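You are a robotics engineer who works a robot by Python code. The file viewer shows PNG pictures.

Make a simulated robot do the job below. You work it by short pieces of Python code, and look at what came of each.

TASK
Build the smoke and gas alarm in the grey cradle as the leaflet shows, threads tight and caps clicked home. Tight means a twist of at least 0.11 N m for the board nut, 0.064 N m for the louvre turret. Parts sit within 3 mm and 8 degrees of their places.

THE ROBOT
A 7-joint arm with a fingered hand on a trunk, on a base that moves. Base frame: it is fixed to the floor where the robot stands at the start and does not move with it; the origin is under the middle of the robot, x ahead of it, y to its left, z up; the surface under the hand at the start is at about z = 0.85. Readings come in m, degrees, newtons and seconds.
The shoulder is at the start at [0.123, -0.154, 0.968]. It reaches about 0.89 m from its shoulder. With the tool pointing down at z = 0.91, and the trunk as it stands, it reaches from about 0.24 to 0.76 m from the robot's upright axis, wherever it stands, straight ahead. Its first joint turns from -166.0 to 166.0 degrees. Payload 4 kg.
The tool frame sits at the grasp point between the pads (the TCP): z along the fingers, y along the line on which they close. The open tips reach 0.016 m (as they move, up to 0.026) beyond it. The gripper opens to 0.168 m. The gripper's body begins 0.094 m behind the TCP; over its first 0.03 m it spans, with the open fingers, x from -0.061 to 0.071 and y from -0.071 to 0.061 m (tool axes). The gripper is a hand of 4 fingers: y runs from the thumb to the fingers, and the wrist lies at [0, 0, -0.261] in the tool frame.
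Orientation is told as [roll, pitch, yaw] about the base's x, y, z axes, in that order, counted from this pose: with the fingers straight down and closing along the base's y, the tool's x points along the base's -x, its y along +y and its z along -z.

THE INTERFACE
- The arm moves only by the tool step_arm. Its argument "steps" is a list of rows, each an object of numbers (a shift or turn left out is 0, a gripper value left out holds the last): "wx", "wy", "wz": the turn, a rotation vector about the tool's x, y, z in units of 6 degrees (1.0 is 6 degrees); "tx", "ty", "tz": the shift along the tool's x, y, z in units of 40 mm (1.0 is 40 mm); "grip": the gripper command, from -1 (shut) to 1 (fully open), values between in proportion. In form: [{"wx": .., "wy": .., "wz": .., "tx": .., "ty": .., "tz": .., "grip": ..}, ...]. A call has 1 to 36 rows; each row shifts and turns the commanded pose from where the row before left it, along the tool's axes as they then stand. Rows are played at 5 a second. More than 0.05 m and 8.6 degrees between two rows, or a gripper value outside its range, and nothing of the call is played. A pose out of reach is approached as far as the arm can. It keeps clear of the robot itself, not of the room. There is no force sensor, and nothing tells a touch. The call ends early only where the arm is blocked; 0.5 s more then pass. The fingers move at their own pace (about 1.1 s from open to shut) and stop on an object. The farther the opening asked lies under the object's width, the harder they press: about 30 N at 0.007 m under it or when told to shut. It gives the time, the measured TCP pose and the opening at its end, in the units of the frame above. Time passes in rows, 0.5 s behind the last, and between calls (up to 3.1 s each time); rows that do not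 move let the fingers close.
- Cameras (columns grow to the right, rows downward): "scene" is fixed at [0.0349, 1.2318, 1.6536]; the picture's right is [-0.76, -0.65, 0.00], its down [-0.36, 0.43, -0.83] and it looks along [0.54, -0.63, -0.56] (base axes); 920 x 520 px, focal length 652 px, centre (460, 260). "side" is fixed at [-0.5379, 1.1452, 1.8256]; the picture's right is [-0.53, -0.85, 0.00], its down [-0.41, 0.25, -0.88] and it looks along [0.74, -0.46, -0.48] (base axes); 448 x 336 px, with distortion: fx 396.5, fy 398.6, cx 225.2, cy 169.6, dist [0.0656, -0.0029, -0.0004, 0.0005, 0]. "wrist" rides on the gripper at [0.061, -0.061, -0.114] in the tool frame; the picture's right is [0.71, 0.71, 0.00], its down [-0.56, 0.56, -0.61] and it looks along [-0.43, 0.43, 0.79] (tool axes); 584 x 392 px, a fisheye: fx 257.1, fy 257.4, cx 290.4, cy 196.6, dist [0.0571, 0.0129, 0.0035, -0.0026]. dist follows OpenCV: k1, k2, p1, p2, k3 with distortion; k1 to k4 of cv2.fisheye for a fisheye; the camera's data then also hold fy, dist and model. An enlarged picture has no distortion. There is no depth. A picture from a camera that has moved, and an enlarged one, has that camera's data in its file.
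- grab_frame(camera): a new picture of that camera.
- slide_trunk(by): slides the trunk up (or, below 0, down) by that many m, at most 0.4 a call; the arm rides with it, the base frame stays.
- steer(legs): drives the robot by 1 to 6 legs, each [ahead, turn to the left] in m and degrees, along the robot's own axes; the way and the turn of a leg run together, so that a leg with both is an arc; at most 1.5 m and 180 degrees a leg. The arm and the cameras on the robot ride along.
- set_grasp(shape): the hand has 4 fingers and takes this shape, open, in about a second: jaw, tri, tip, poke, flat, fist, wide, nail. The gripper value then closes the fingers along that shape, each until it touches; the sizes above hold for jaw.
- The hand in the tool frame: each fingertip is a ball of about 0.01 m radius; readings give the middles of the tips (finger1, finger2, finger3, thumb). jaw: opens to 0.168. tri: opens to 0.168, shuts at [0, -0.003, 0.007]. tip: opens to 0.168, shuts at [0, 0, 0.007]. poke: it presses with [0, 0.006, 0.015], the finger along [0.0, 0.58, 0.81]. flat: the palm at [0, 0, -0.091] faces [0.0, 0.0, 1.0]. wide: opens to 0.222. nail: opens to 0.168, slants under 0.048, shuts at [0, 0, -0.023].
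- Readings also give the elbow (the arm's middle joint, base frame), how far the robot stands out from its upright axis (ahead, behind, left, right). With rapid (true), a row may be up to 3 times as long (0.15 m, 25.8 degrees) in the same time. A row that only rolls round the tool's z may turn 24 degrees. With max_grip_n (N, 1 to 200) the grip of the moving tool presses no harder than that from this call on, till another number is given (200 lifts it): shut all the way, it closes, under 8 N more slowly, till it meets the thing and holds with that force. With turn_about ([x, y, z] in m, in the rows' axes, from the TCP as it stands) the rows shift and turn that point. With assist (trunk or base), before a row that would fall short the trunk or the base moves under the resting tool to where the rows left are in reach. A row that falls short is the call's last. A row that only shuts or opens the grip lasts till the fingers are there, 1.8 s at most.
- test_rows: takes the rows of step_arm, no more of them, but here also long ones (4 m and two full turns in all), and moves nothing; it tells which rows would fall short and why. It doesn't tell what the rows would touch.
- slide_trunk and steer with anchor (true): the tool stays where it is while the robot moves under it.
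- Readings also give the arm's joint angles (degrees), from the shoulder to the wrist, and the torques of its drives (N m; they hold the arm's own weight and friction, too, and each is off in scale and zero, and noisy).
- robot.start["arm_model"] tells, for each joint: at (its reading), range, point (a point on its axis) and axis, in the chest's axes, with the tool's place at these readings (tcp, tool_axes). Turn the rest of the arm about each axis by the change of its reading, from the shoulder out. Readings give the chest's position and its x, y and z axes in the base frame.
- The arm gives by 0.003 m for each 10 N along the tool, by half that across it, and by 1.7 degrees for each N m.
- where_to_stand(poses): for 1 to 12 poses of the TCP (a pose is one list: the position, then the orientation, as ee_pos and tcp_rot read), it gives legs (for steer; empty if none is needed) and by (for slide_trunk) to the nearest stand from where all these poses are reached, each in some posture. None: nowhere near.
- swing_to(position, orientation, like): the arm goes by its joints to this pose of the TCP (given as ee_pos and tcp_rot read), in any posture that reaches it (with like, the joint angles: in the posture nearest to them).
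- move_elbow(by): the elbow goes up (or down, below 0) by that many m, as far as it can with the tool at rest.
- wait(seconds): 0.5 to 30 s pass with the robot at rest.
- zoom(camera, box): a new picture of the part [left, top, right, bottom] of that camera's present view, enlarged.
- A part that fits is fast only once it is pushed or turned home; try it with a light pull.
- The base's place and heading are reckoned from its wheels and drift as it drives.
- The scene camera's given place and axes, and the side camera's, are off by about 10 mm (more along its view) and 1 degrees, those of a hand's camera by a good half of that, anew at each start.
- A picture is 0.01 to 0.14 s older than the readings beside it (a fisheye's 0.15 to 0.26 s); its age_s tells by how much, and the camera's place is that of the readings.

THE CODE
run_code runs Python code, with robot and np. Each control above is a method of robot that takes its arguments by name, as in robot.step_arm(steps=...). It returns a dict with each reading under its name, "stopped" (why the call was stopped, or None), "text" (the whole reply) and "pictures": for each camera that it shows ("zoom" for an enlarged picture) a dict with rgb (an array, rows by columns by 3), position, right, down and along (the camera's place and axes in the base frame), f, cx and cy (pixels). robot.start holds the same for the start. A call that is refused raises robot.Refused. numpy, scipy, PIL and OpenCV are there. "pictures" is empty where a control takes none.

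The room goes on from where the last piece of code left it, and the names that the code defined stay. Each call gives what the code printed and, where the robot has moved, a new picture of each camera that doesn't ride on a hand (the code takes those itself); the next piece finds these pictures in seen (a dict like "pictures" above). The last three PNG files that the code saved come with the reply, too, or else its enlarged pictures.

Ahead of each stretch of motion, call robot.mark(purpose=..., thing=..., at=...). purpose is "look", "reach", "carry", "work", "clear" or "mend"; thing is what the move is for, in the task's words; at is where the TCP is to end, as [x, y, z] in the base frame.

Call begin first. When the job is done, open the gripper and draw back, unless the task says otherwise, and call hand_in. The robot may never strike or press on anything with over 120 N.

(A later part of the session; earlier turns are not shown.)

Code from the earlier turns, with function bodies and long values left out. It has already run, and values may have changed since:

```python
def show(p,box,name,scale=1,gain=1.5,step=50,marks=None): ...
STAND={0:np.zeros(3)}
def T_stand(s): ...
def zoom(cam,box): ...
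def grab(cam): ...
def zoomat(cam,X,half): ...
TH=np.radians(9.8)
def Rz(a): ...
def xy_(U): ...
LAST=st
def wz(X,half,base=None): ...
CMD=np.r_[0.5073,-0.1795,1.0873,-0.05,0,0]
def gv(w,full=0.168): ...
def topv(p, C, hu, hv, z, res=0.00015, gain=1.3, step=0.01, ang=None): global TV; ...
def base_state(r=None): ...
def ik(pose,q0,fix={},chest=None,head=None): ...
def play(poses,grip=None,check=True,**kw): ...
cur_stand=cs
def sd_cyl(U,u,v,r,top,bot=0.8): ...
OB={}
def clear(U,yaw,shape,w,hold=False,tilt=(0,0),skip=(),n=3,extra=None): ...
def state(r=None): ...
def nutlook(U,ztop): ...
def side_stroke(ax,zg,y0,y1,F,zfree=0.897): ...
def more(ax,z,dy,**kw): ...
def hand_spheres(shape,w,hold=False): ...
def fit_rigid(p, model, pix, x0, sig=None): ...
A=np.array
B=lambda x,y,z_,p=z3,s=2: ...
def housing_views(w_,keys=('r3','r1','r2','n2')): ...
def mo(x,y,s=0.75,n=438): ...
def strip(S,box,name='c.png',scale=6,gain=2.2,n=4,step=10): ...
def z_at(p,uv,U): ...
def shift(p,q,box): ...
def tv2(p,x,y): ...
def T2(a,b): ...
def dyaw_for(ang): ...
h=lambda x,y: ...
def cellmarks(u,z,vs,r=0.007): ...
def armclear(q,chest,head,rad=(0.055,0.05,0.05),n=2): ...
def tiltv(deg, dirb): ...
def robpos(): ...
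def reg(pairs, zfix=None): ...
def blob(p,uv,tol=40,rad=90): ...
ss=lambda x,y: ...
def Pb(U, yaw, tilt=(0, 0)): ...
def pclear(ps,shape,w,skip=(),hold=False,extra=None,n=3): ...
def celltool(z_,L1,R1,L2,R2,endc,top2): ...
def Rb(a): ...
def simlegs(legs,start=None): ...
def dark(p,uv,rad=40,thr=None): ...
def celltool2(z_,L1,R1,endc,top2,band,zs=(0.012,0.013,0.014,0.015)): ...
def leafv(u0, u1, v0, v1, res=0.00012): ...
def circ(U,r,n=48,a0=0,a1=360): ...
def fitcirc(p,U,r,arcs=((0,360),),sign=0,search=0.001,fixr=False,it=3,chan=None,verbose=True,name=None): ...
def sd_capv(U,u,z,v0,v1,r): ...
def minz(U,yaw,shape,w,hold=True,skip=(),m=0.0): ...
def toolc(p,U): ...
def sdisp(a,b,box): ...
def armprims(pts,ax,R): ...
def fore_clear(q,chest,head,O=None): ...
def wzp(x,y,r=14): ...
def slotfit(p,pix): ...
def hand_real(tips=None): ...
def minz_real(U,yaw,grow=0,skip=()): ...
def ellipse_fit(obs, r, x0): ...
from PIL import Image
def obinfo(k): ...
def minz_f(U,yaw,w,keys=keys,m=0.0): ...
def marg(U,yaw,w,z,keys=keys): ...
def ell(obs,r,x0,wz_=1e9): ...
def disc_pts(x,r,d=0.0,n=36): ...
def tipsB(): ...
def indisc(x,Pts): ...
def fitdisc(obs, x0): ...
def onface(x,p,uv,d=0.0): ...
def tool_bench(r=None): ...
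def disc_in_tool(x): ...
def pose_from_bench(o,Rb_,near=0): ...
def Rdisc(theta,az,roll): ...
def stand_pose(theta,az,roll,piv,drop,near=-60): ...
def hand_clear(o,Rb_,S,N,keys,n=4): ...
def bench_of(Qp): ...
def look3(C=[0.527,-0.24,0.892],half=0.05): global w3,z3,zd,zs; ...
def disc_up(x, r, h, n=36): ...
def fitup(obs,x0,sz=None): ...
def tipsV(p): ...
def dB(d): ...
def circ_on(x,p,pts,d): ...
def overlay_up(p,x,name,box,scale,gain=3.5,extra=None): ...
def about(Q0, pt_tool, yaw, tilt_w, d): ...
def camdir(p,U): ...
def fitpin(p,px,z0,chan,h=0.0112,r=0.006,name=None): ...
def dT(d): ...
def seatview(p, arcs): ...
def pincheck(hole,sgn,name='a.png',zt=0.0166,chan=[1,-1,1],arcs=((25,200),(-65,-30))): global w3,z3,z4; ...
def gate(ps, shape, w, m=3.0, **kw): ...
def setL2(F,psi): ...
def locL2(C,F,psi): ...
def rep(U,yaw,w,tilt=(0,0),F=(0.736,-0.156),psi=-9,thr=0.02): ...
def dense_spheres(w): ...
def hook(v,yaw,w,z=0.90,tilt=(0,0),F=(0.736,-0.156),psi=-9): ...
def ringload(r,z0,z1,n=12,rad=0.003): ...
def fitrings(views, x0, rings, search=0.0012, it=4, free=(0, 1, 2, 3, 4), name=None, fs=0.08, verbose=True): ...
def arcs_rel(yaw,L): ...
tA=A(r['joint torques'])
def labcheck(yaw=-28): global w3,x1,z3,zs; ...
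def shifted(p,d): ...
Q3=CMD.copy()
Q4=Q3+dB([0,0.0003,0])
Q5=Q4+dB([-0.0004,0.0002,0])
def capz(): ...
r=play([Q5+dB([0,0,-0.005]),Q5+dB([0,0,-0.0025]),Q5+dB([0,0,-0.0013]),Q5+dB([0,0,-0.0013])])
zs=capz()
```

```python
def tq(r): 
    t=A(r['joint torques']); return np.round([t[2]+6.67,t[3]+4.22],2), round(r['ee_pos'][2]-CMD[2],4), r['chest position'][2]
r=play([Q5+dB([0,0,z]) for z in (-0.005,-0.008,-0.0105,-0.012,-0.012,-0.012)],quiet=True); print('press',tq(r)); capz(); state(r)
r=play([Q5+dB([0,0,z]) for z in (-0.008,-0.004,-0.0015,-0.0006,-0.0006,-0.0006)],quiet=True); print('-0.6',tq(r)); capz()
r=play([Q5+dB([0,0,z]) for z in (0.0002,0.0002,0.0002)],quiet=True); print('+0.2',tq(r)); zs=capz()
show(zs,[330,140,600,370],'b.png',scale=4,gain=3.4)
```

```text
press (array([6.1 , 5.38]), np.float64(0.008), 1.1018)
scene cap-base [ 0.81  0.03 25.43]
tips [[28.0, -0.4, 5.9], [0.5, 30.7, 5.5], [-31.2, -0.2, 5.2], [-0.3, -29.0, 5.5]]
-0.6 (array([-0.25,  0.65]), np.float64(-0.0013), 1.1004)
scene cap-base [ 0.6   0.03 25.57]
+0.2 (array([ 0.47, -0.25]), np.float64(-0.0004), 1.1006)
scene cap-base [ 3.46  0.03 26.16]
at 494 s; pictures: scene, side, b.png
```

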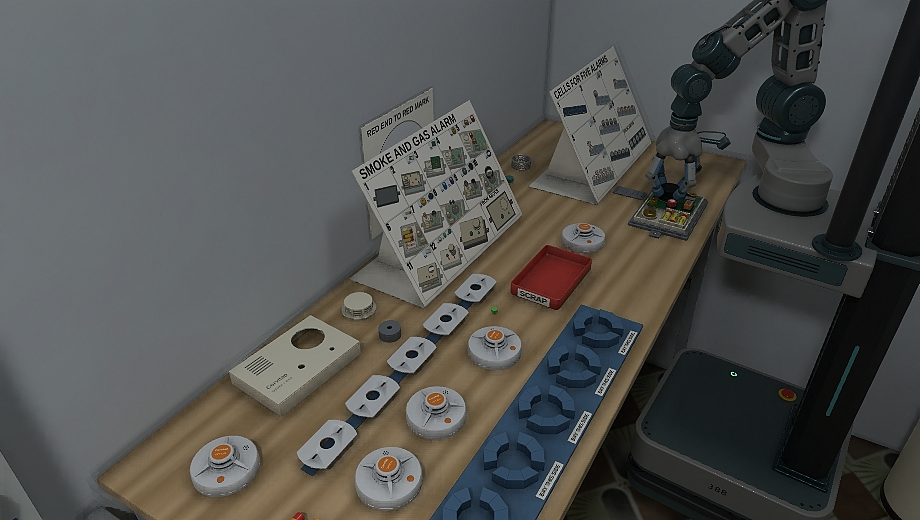

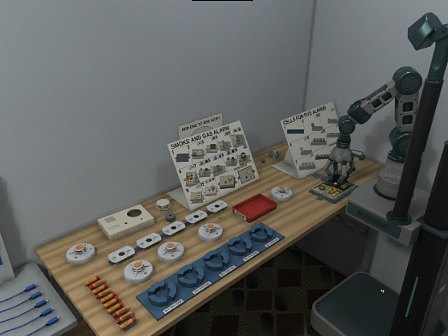

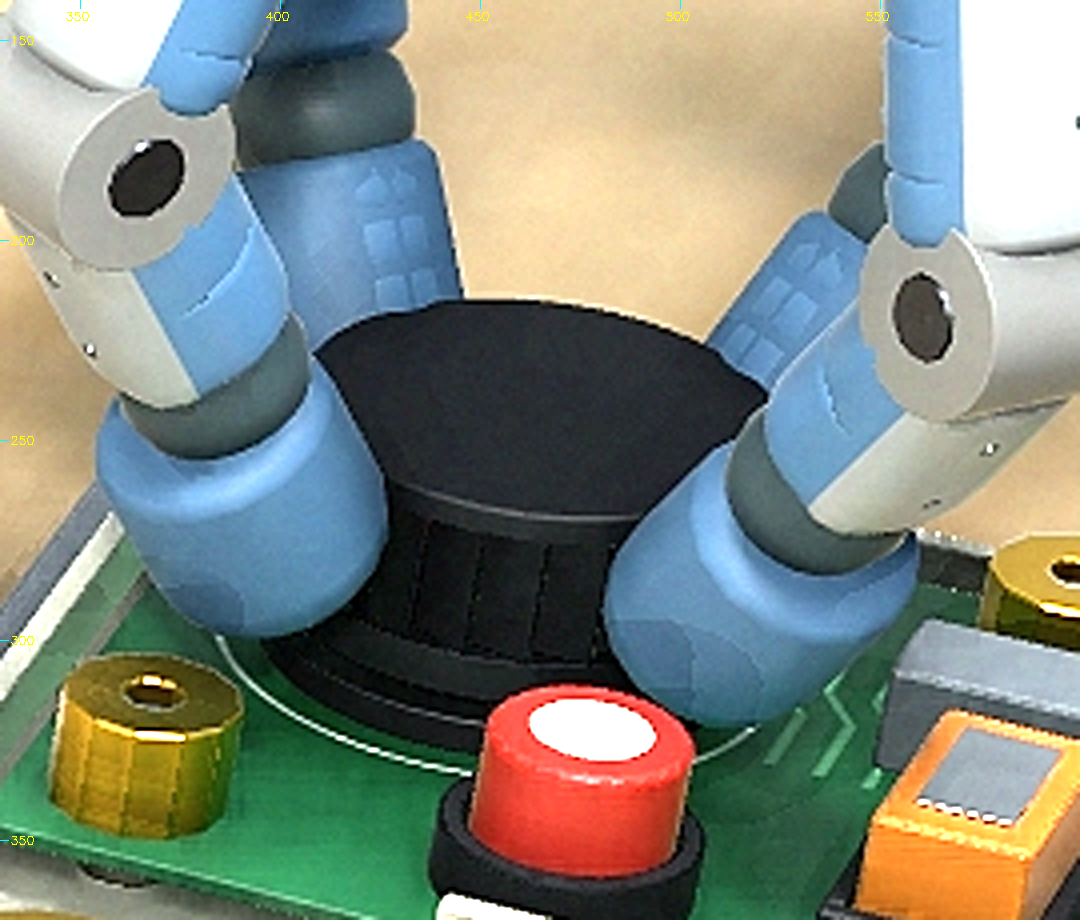

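```python
def capz(z0=0.899):
    zs=zoomat('scene',xy_([0.5243,-0.2668,0.89]),0.04)
    c=fitrings([zs],[0.5253,-0.2651,z0,0.017,0.008],[[(0,0.02385,[(255,310)],1)]],search=0.006,free=(2,),verbose=False,it=5); print('   cap top over board',((c[2]-0.8723)*1000).round(2)); return zs
capz()
r=play([Q5+dB([0,0,z]) for z in (0.004,0.009,0.010,0.007,0.004,0.002,0.0,-0.0015,-0.0015,-0.0015)],quiet=True); print('-1.5',tq(r)); capz()
r=play([Q5+dB([0,0,z]) for z in (-0.003,-0.003,-0.003)],quiet=True); print('-3',tq(r)); zs=capz()
show(zs,[330,140,600,370],'b.png',scale=4,gain=3.4)
```

```text
cap top over board 27.96
-1.5 (array([-0.06,  0.55]), np.float64(0.0009), 1.1006)
   cap top over board 26.86
-3 (array([1.02, 1.21]), np.float64(0.0021), 1.1013)
   cap top over board 26.72
at 497 s; pictures: scene, side, b.png
```

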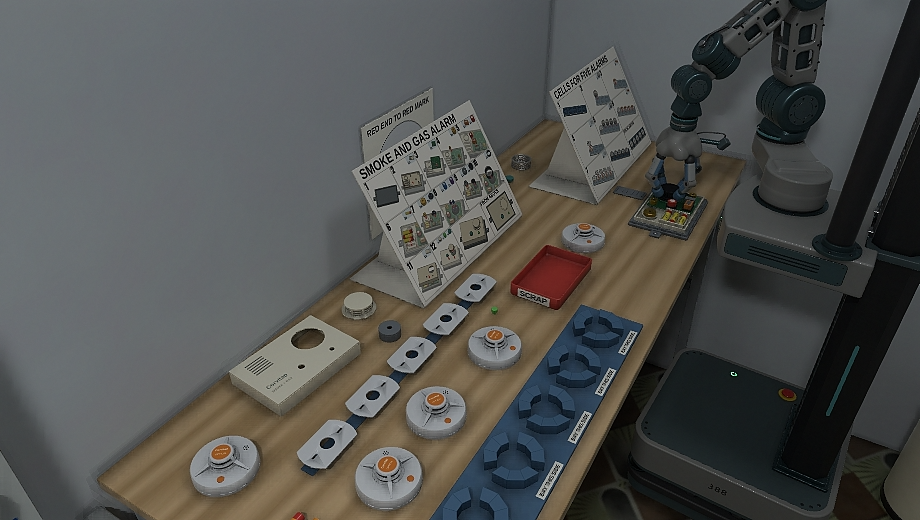

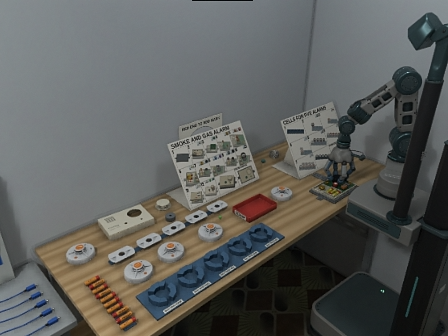

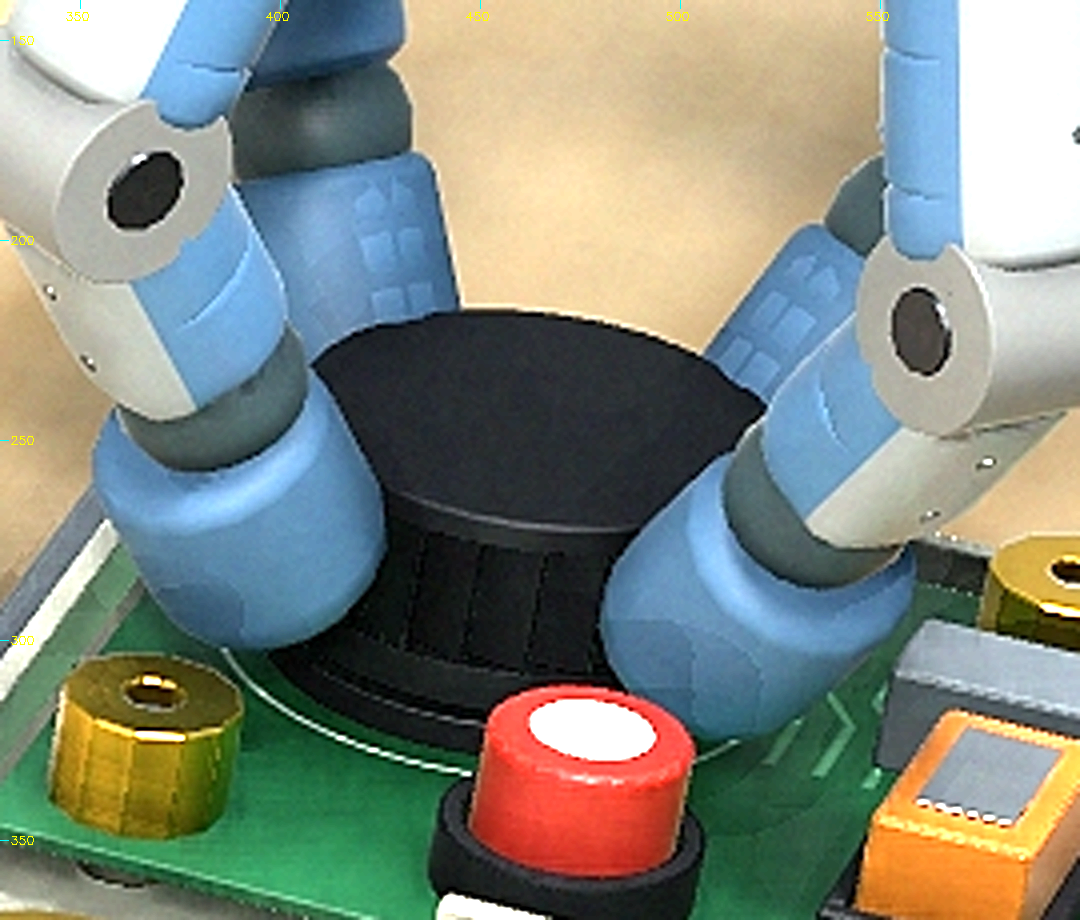

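```python
r=play([Q5+dB([0,0,z]) for z in (-0.005,-0.007,-0.0085,-0.0085)],quiet=True); print('press',tq(r)); capz()
r=play([Q5+dB([0,0,z]) for z in (-0.005,-0.0025,-0.0014,-0.0014)],quiet=True); print('-1.4',tq(r)); zs=capz()
show(zs,[330,140,600,370],'b.png',scale=4,gain=3.4)
```

```text
press (array([4.4 , 4.16]), np.float64(0.0056), 1.1014)
   cap top over board 25.48
-1.4 (array([-0.51, -0.18]), np.float64(-0.0007), 1.101)
   cap top over board 25.54
at 499 s; pictures: scene, side, b.png
```

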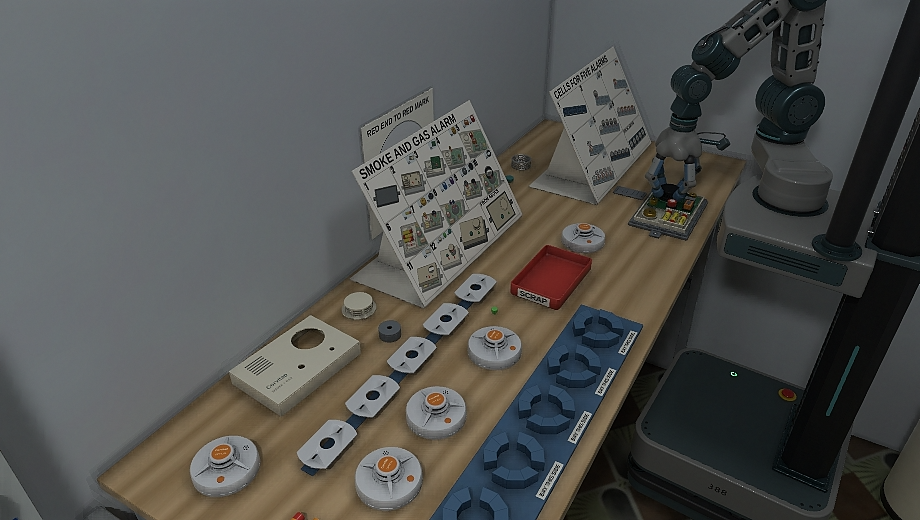

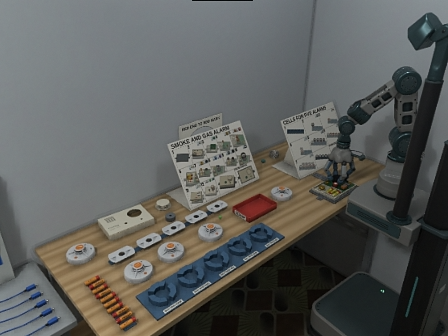

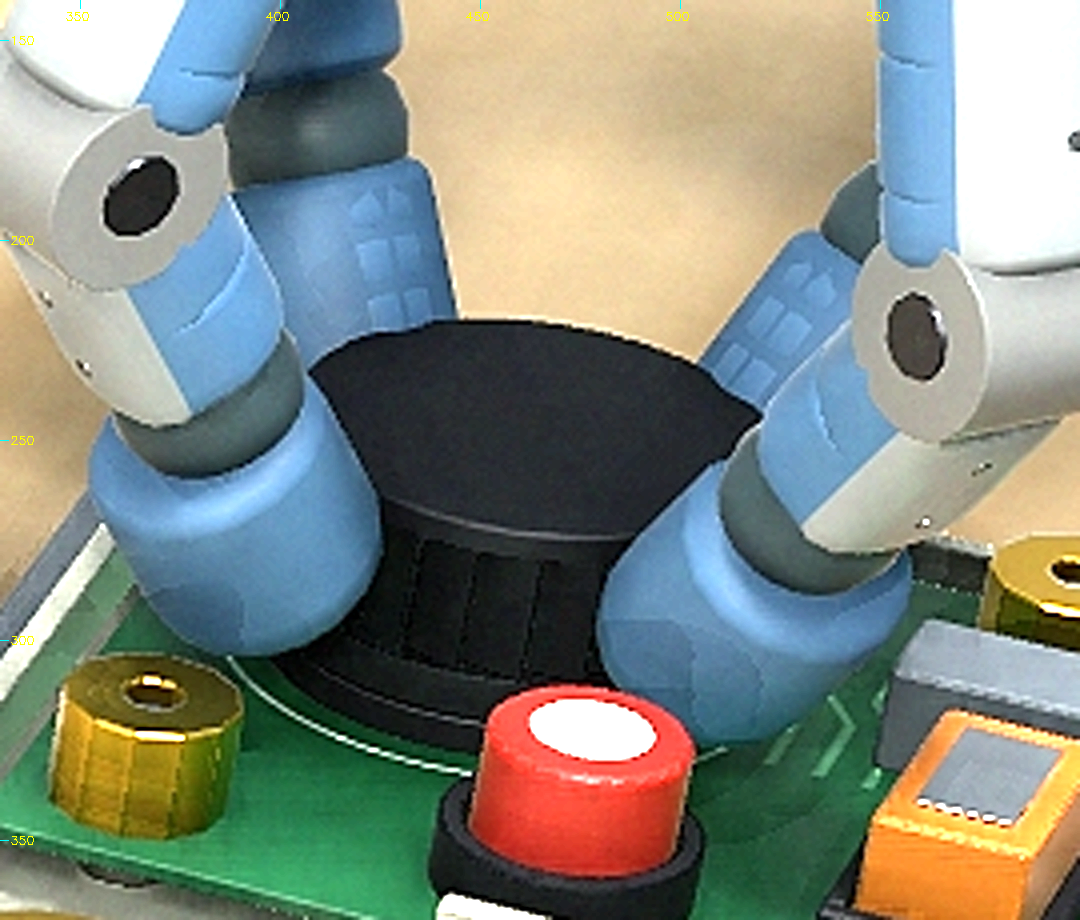

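```python
robot.mark(purpose='clear',thing='labyrinth cap',at=xy_([0.5243,-0.2668,0.935]).tolist())
Q6=Q5+dB([0,0,-0.0016])
r=play([Q6,Q6,Q6+dB([0,0,0.004]),Q6+dB([0,0,0.014]),Q6+dB([0,0,0.028]),Q6+dB([0,0,0.038])],grip=[gv(0.053)]*6,max_grip_n=200)
zs=capz(); show(zs,[300,140,630,400],'b.png',scale=3.5,gain=3.2)
w3=grab('wrist'); z3=wz(xy_([0.5243,-0.24,0.885]),0.085,w3); show(z3,[0,0,2000,2000],'a.png',scale=1.9,gain=1.8)
```

```text
t 500.8 stopped None ee [0.5547, -0.1799, 0.9339] [0.2, -0.1, -29.2] w 0.0529 
 q [68.2, -109.3, -1.3, 134.9, 0.1, 46.3, -13.9] tau [-0.15, 0.1, -6.4, -4.89, -0.06, -0.08, 0.01] chest [0.2383, -0.231, 1.1037]
 meas-cmd mm [-0.7 -0.4 -1. ] deg [-0.22  0.13 -0.18]
   cap top over board 25.51
at 501 s; pictures: scene, side, b.png, a.png
```

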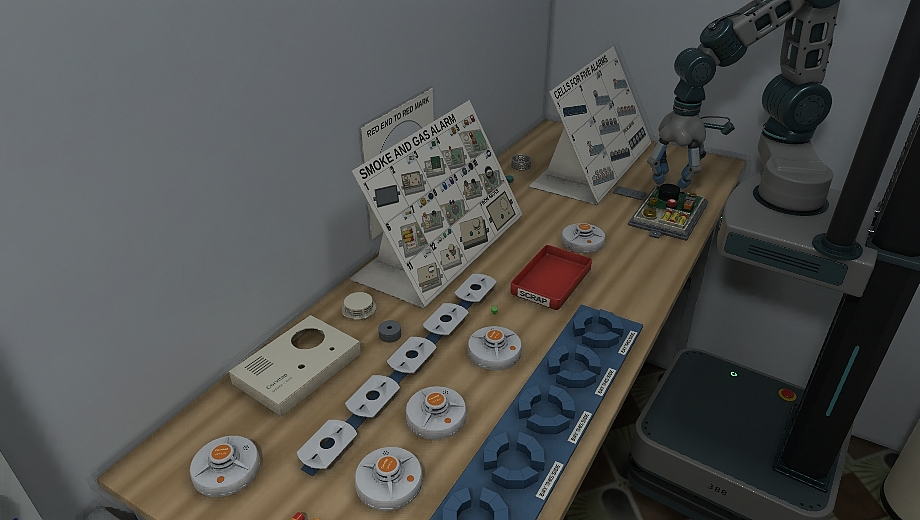

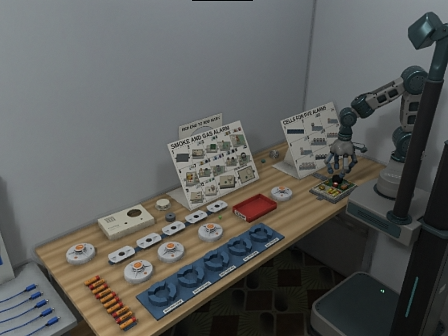

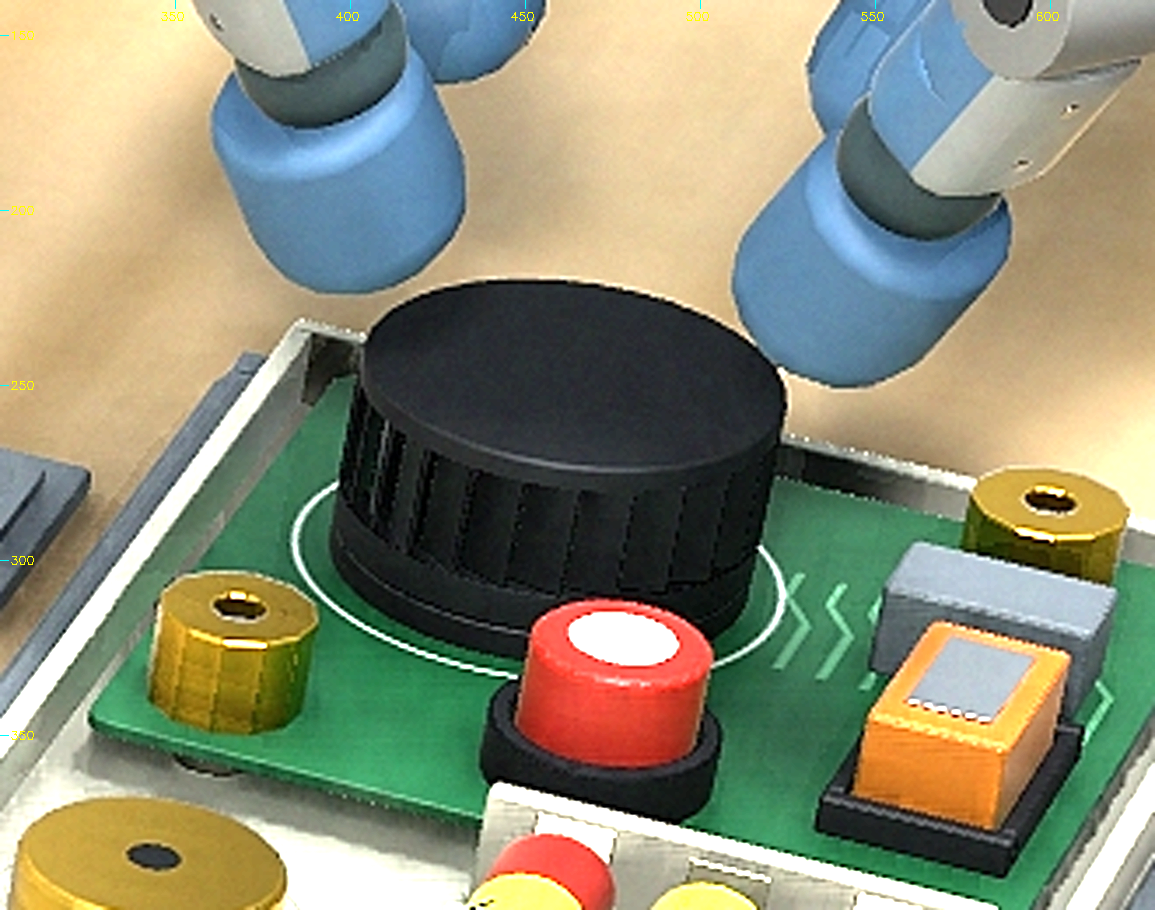

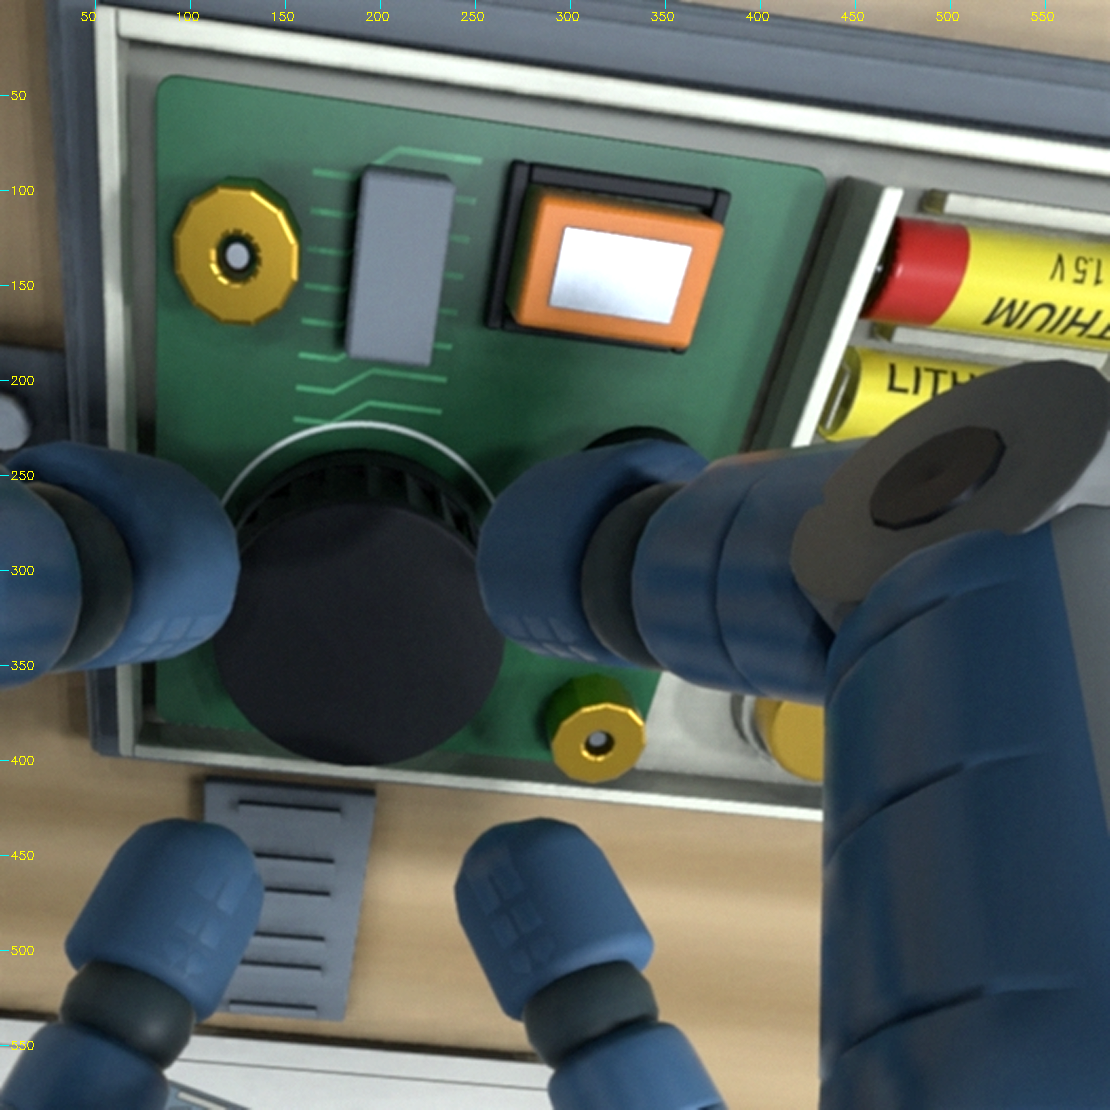

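```python
OB['labS']=lambda U: sd_cyl(U,0.5243,-0.2668,0.024,0.8978)
zh=zoomat('scene',xy_([0.88,0.465,0.865]),0.04); show(zh,[0,0,920,520],'a.png',scale=1.6,gain=1.7)
zc=zoomat('scene',xy_([0.92,0.635,0.87]),0.085); show(zc,[0,0,920,520],'b.png',scale=1.6,gain=1.5)
zl=zoom('scene',[400,160,530,310]); show(zl,[0,0,2000,2000],'c.png',scale=1.5,gain=1.6)
```

```text
at 501 s; pictures: a.png, b.png, c.png
```

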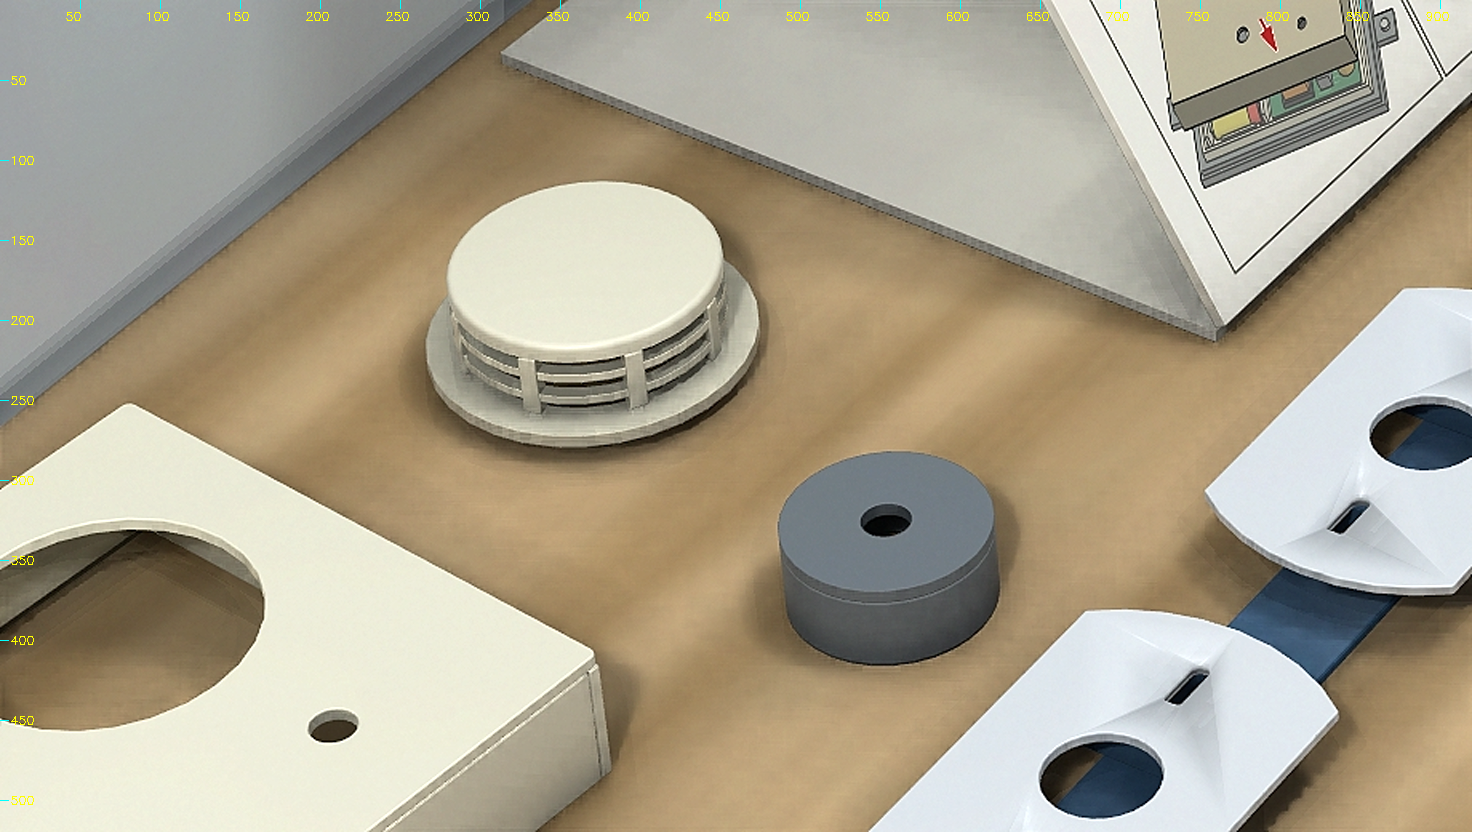

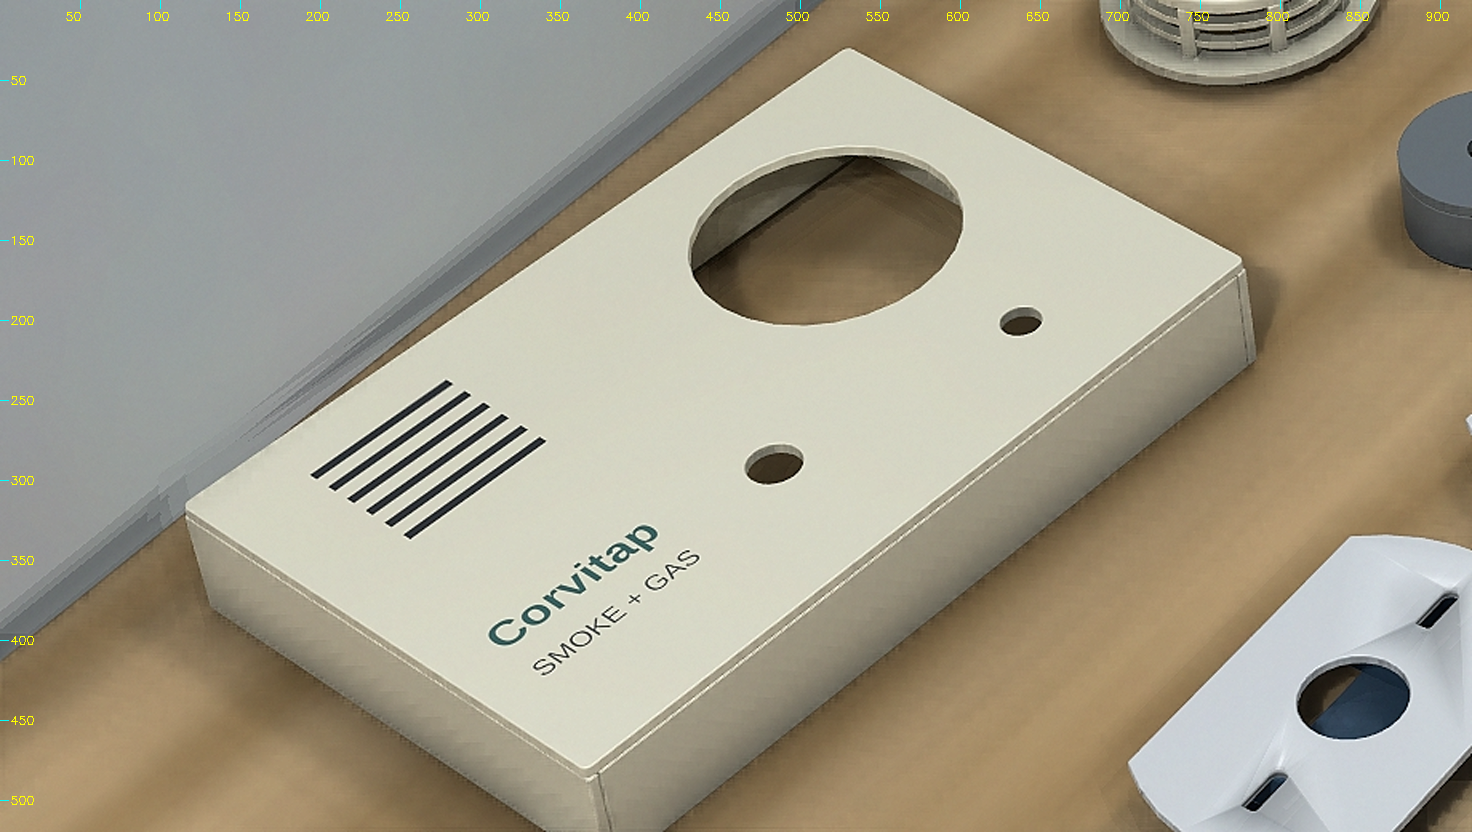

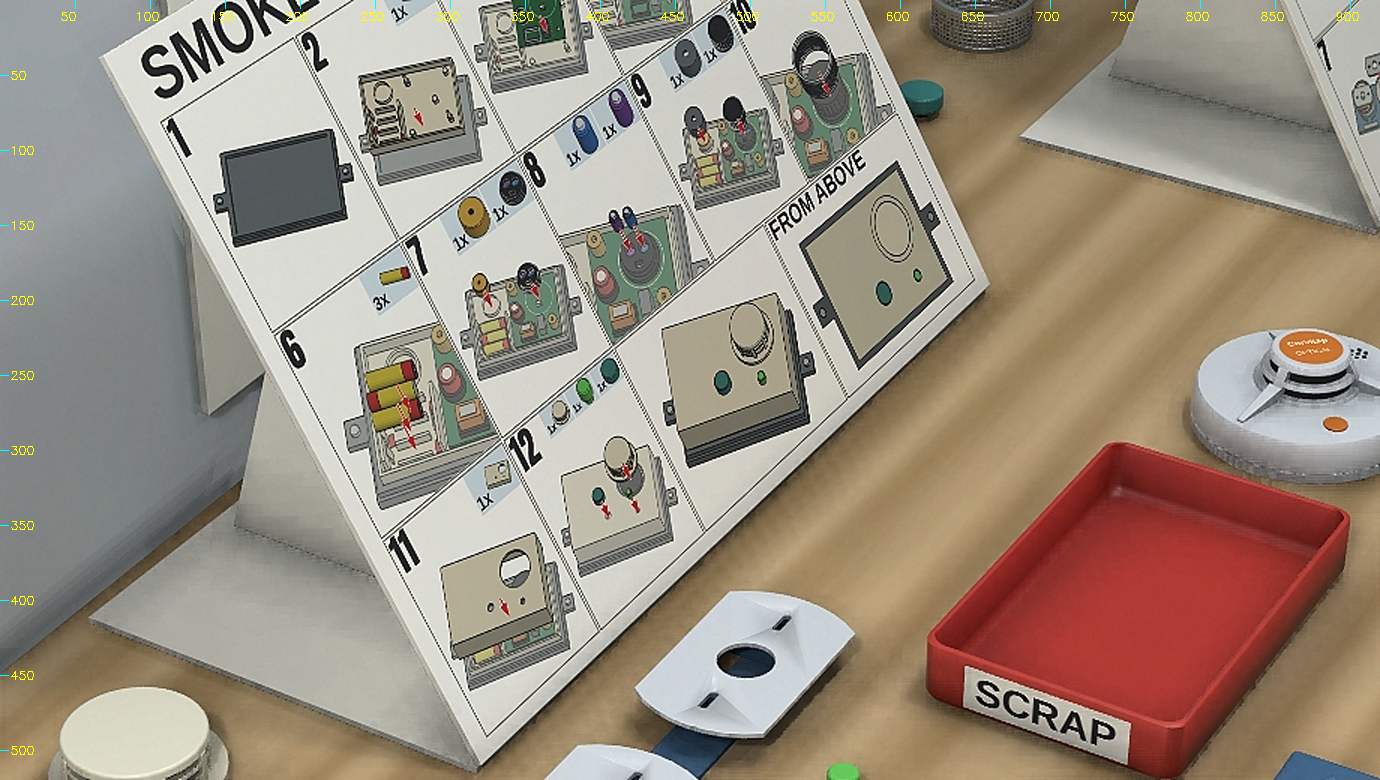

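```python
zh1=zoomat('scene',xy_([0.831,0.4825,0.865]),0.02)
hb,rb=fitcirc(zh1,[0.831,0.4825,0.8515],0.018,arcs=((60,190),),sign=1,search=0.003)
ht=fitrings([zh1],[hb[0],hb[1],0.872,0,0],[[(0,rb,[(230,390)],1,(1,0,-1))]],search=0.003,free=(2,),name='a.png')
ho,ro=fitcirc(zh1,ht[:3],0.004,sign=1,search=0.001)
ims=[leafv(0.09,0.18,0.04,0.135,0.00014),leafv(0.005,0.095,0.165,0.27,0.00014)]
H=min(i.shape[0] for i in ims); Image.fromarray(np.hstack([i[:H] for i in ims])).save('b.png')
print(robpos(),LAST['stands out'],LAST['trunk travel left (down, up)'])
```

```text
c [0.83274 0.4805  0.8515 ] D mm 41.86 med res 0.056 inl 0.95
c [0.83274 0.4805  0.87042] tilt deg [0. 0.] med 0.041 inl 1.0
c [0.83269 0.4805  0.87042] D mm 9.89 med res 0.05 inl 0.91
(array([ 0.2056, -0.2681]), np.float64(-2.82)) [0.393, 0.256, 0.267, 0.267] [-0.587, 0.003]
at 501 s; pictures: a.png, b.png
```

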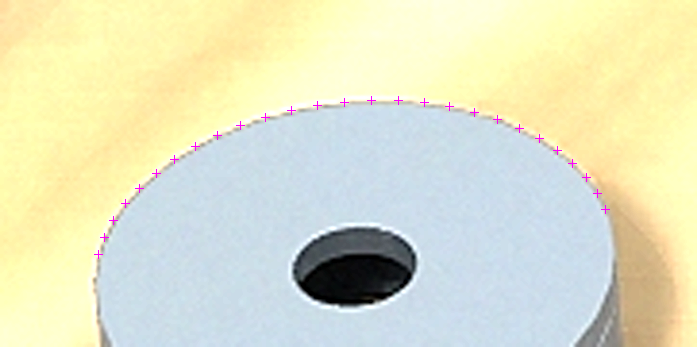

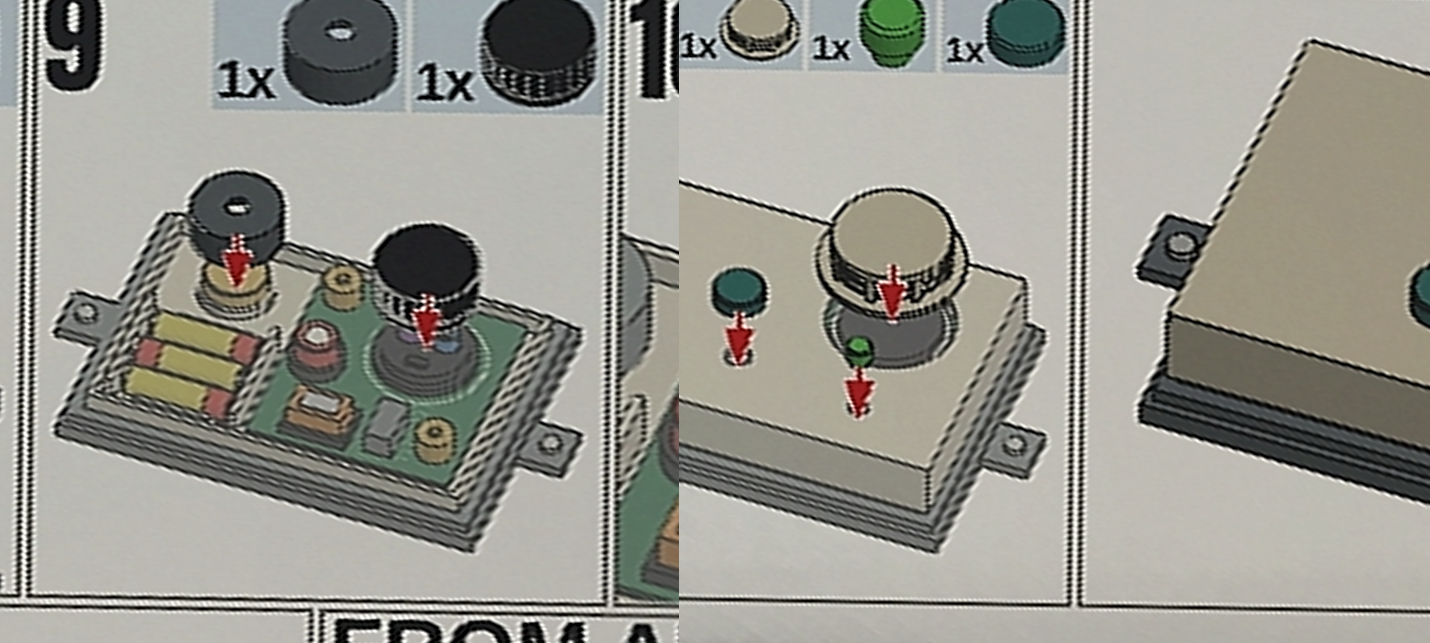

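```python
PZ=A([0.5404,-0.1695])
sk=('piezoS','pring','floor','horn')
for sh,hold in (('jaw',False),('tip',True)):
  for z in (0.890,0.887,0.884):
    res=[(clear([*PZ,z],yaw,sh,0.038,hold=hold,skip=sk,n=3),yaw) for yaw in range(-90,90 if sh=='tip' else 0,5)]
    res.sort(key=lambda a:-a[0][0][0]); print(sh,z,[(y,c) for c,y in res[:2]])
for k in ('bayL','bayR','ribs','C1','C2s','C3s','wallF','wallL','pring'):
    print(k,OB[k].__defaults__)
sc=grab('scene'); zs=zoomat('scene',xy_([0.53,-0.17,0.87]),0.03); show(zs,[250,100,680,420],'a.png',scale=3,gain=1.8)
```

```text
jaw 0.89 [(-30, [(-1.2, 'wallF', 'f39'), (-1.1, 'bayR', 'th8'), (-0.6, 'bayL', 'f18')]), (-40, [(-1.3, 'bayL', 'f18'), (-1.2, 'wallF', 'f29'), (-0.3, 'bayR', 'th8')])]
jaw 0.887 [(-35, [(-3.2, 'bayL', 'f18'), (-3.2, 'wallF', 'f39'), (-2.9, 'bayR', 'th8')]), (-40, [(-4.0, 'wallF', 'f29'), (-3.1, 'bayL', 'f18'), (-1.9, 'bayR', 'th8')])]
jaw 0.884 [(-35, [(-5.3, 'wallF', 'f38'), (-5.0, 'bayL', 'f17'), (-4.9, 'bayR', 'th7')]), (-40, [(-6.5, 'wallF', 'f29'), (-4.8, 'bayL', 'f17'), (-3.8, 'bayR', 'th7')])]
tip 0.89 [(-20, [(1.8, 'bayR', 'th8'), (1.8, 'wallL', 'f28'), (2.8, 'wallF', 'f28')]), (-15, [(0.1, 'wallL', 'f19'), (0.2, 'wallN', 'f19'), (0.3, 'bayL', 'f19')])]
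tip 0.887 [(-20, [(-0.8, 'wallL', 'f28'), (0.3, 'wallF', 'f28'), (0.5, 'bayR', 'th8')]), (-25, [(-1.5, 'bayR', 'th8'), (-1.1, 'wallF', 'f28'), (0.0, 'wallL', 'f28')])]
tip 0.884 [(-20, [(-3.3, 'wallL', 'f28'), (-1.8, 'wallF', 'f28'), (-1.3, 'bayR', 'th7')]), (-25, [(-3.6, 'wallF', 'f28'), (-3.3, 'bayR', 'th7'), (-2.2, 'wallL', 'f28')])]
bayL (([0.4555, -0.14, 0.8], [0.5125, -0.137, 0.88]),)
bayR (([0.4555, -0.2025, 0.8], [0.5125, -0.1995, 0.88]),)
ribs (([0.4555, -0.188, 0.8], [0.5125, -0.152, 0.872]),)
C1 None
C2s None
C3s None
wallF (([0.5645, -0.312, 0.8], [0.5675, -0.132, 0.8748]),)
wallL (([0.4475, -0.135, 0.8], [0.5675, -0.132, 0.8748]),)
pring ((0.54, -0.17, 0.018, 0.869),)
at 501 s; pictures: a.png
```

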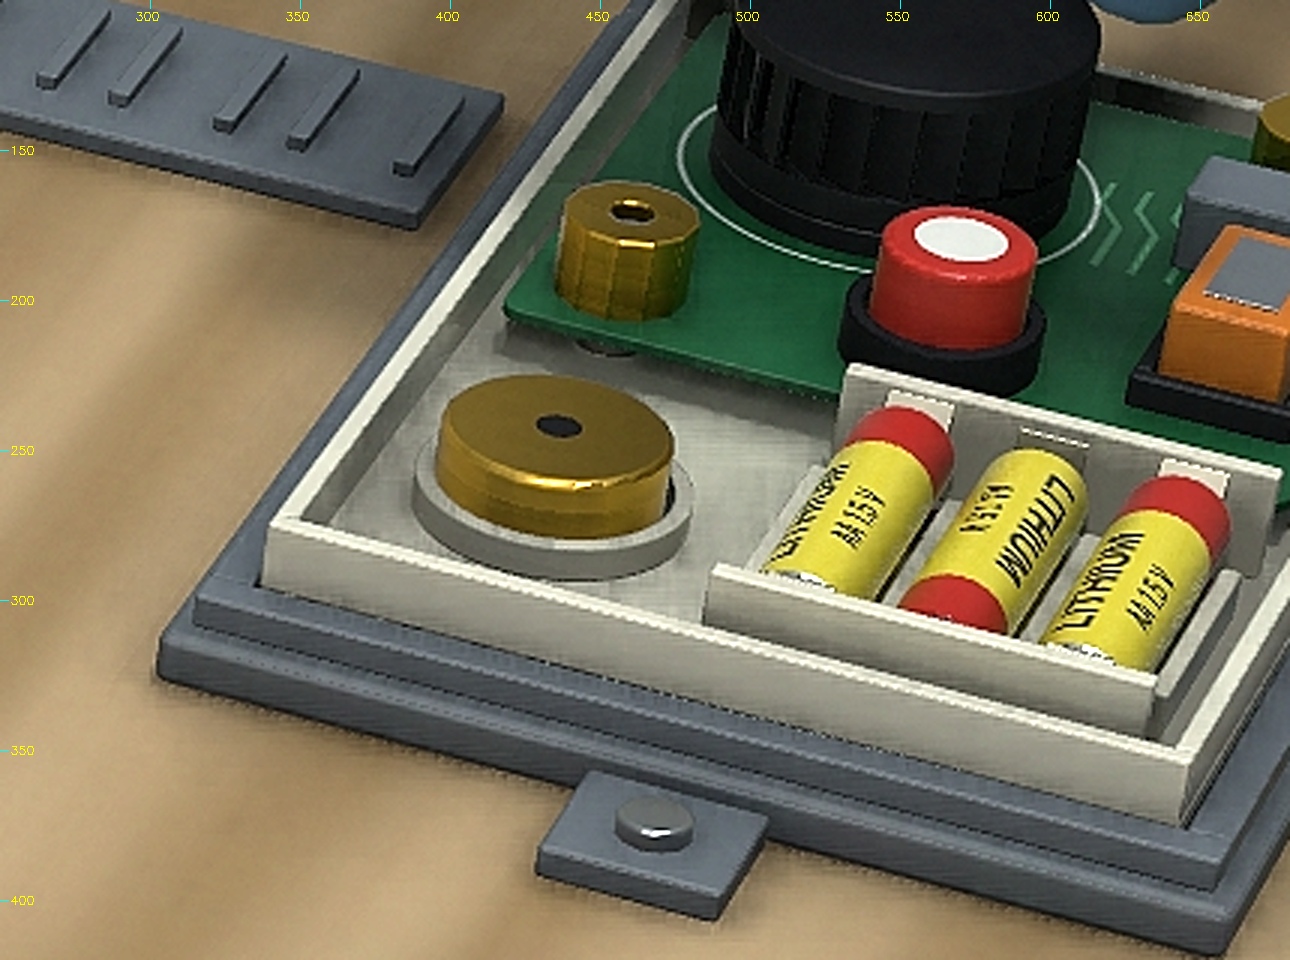

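```python
legs=[[-0.135,-100],[-0.56,14]]
e=simlegs(legs)
def chest_for(e):
    c,h=base_state(); p=LAST['robot x, y, heading']; rel=Rz(-np.radians(p[2]))@(c-A([p[0],p[1],0]))
    st=STAND[cur_stand]; Rs,ts=T_stand(st); W=xy_([e[0],e[1],0]); O=Rs.T@(W-ts); hd=e[2]+np.degrees(TH-st[2])
    return O+Rz(np.radians(hd))@rel,hd
ch,hd=chest_for(e); print(ch,hd)
q=A(LAST['joint angles'])
for U,y,q0 in (([0.8327,0.4805,0.8725],-45,[100,-30,55,50,0,65,0]),([0.8327,0.4805,0.93],-45,[100,-30,55,50,0,65,0]),([0.5404,-0.1695,0.891],-30,[70,-60,40,90,0,55,0]),([0.5404,-0.1695,0.891],-120,[70,-60,40,90,0,55,0])):
    qq,err=ik(Pb(U,y),q0,{4:0},ch,hd); print(U,y,qq.round(0),round(err,2))
for yaw in (-75,-60,-45,-30,-15): print(yaw,clear([0.8327,0.4805,0.8725],yaw,'jaw',0.06,skip=('horn',),n=4))
```

```text
end [  0.1906   0.3821 -88.82  ] platform margin 0.011 leg 0.028 wall 0.043
[0.12526855 0.4107824  1.1037    ] -79.99565683684973
[0.8327, 0.4805, 0.8725] -45 [164. -73. 118. 147.   0. -27. 145.] 396.81
[0.8327, 0.4805, 0.93] -45 [164. -73. 118. 147.   0. -24. 145.] 389.14
[0.5404, -0.1695, 0.891] -30 [ 15. -63.  54.  59.   0.  67. -91.] 0.02
[0.5404, -0.1695, 0.891] -120 [ 13. -61.  52.  61.   0.  66.  -1.] 0.02
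-75 [(-9.6, 'brk', 'th8'), (6.2, 'cover', 'f17'), (14.3, 'turret', 'f27'), (22.7, 'L1', 'f33')]
-60 [(-9.2, 'brk', 'th8'), (18.9, 'cover', 'f17'), (24.6, 'turret', 'f27'), (26.0, 'L1', 'f33')]
-45 [(-4.6, 'brk', 'th8'), (13.9, 'cover', 'f27'), (22.0, 'turret', 'f37'), (36.8, 'L1', 'f33')]
-30 [(-2.6, 'brk', 'f17'), (4.4, 'cover', 'f26'), (12.4, 'turret', 'f37'), (52.1, 'L1', 'f33')]
-15 [(-8.2, 'brk', 'f18'), (-2.3, 'cover', 'f26'), (7.2, 'turret', 'f37'), (41.9, 'L1', 'th3')]
at 501 s; pictures: none, as the robot has not moved
```

```python
zq=zoomat('scene',xy_([0.84,0.48,0.86]),0.085)
Image.fromarray(np.hstack([topv(zq,[0.84,0.48],0.14,0.12,z,res=0.00035,step=0.02) for z in (0.8565,0.866)])).save('a.png')
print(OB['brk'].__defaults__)
for legs in ([[-0.135,-100]],[[-0.16,-98]],[[-0.16,-98],[-0.54,8]],[[-0.15,-99],[-0.55,12]]):
    e=simlegs(legs)
ch,hd=chest_for(e)
for U,y,q0 in (([0.8327,0.4805,0.8725],-38,[-90,-30,55,50,0,65,0]),([0.8327,0.4805,0.93],-38,[-90,-30,55,50,0,65,0]),([0.5404,-0.1695,0.891],-30,[15,-60,40,90,0,55,0])):
    qq,err=ik(Pb(U,y),q0,{4:0},ch,hd); print(U,y,qq.round(0),round(err,2))
```

```text
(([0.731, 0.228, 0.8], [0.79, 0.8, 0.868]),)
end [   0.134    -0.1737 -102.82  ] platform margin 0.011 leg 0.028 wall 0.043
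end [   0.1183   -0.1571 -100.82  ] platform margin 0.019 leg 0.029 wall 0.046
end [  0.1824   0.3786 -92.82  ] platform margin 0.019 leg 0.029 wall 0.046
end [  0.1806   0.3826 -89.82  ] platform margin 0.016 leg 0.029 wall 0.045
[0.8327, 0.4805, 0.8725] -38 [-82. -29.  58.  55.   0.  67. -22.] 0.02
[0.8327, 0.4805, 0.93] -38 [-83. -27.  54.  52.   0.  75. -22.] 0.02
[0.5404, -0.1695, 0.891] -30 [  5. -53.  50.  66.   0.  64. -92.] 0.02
at 501 s; pictures: a.png
```

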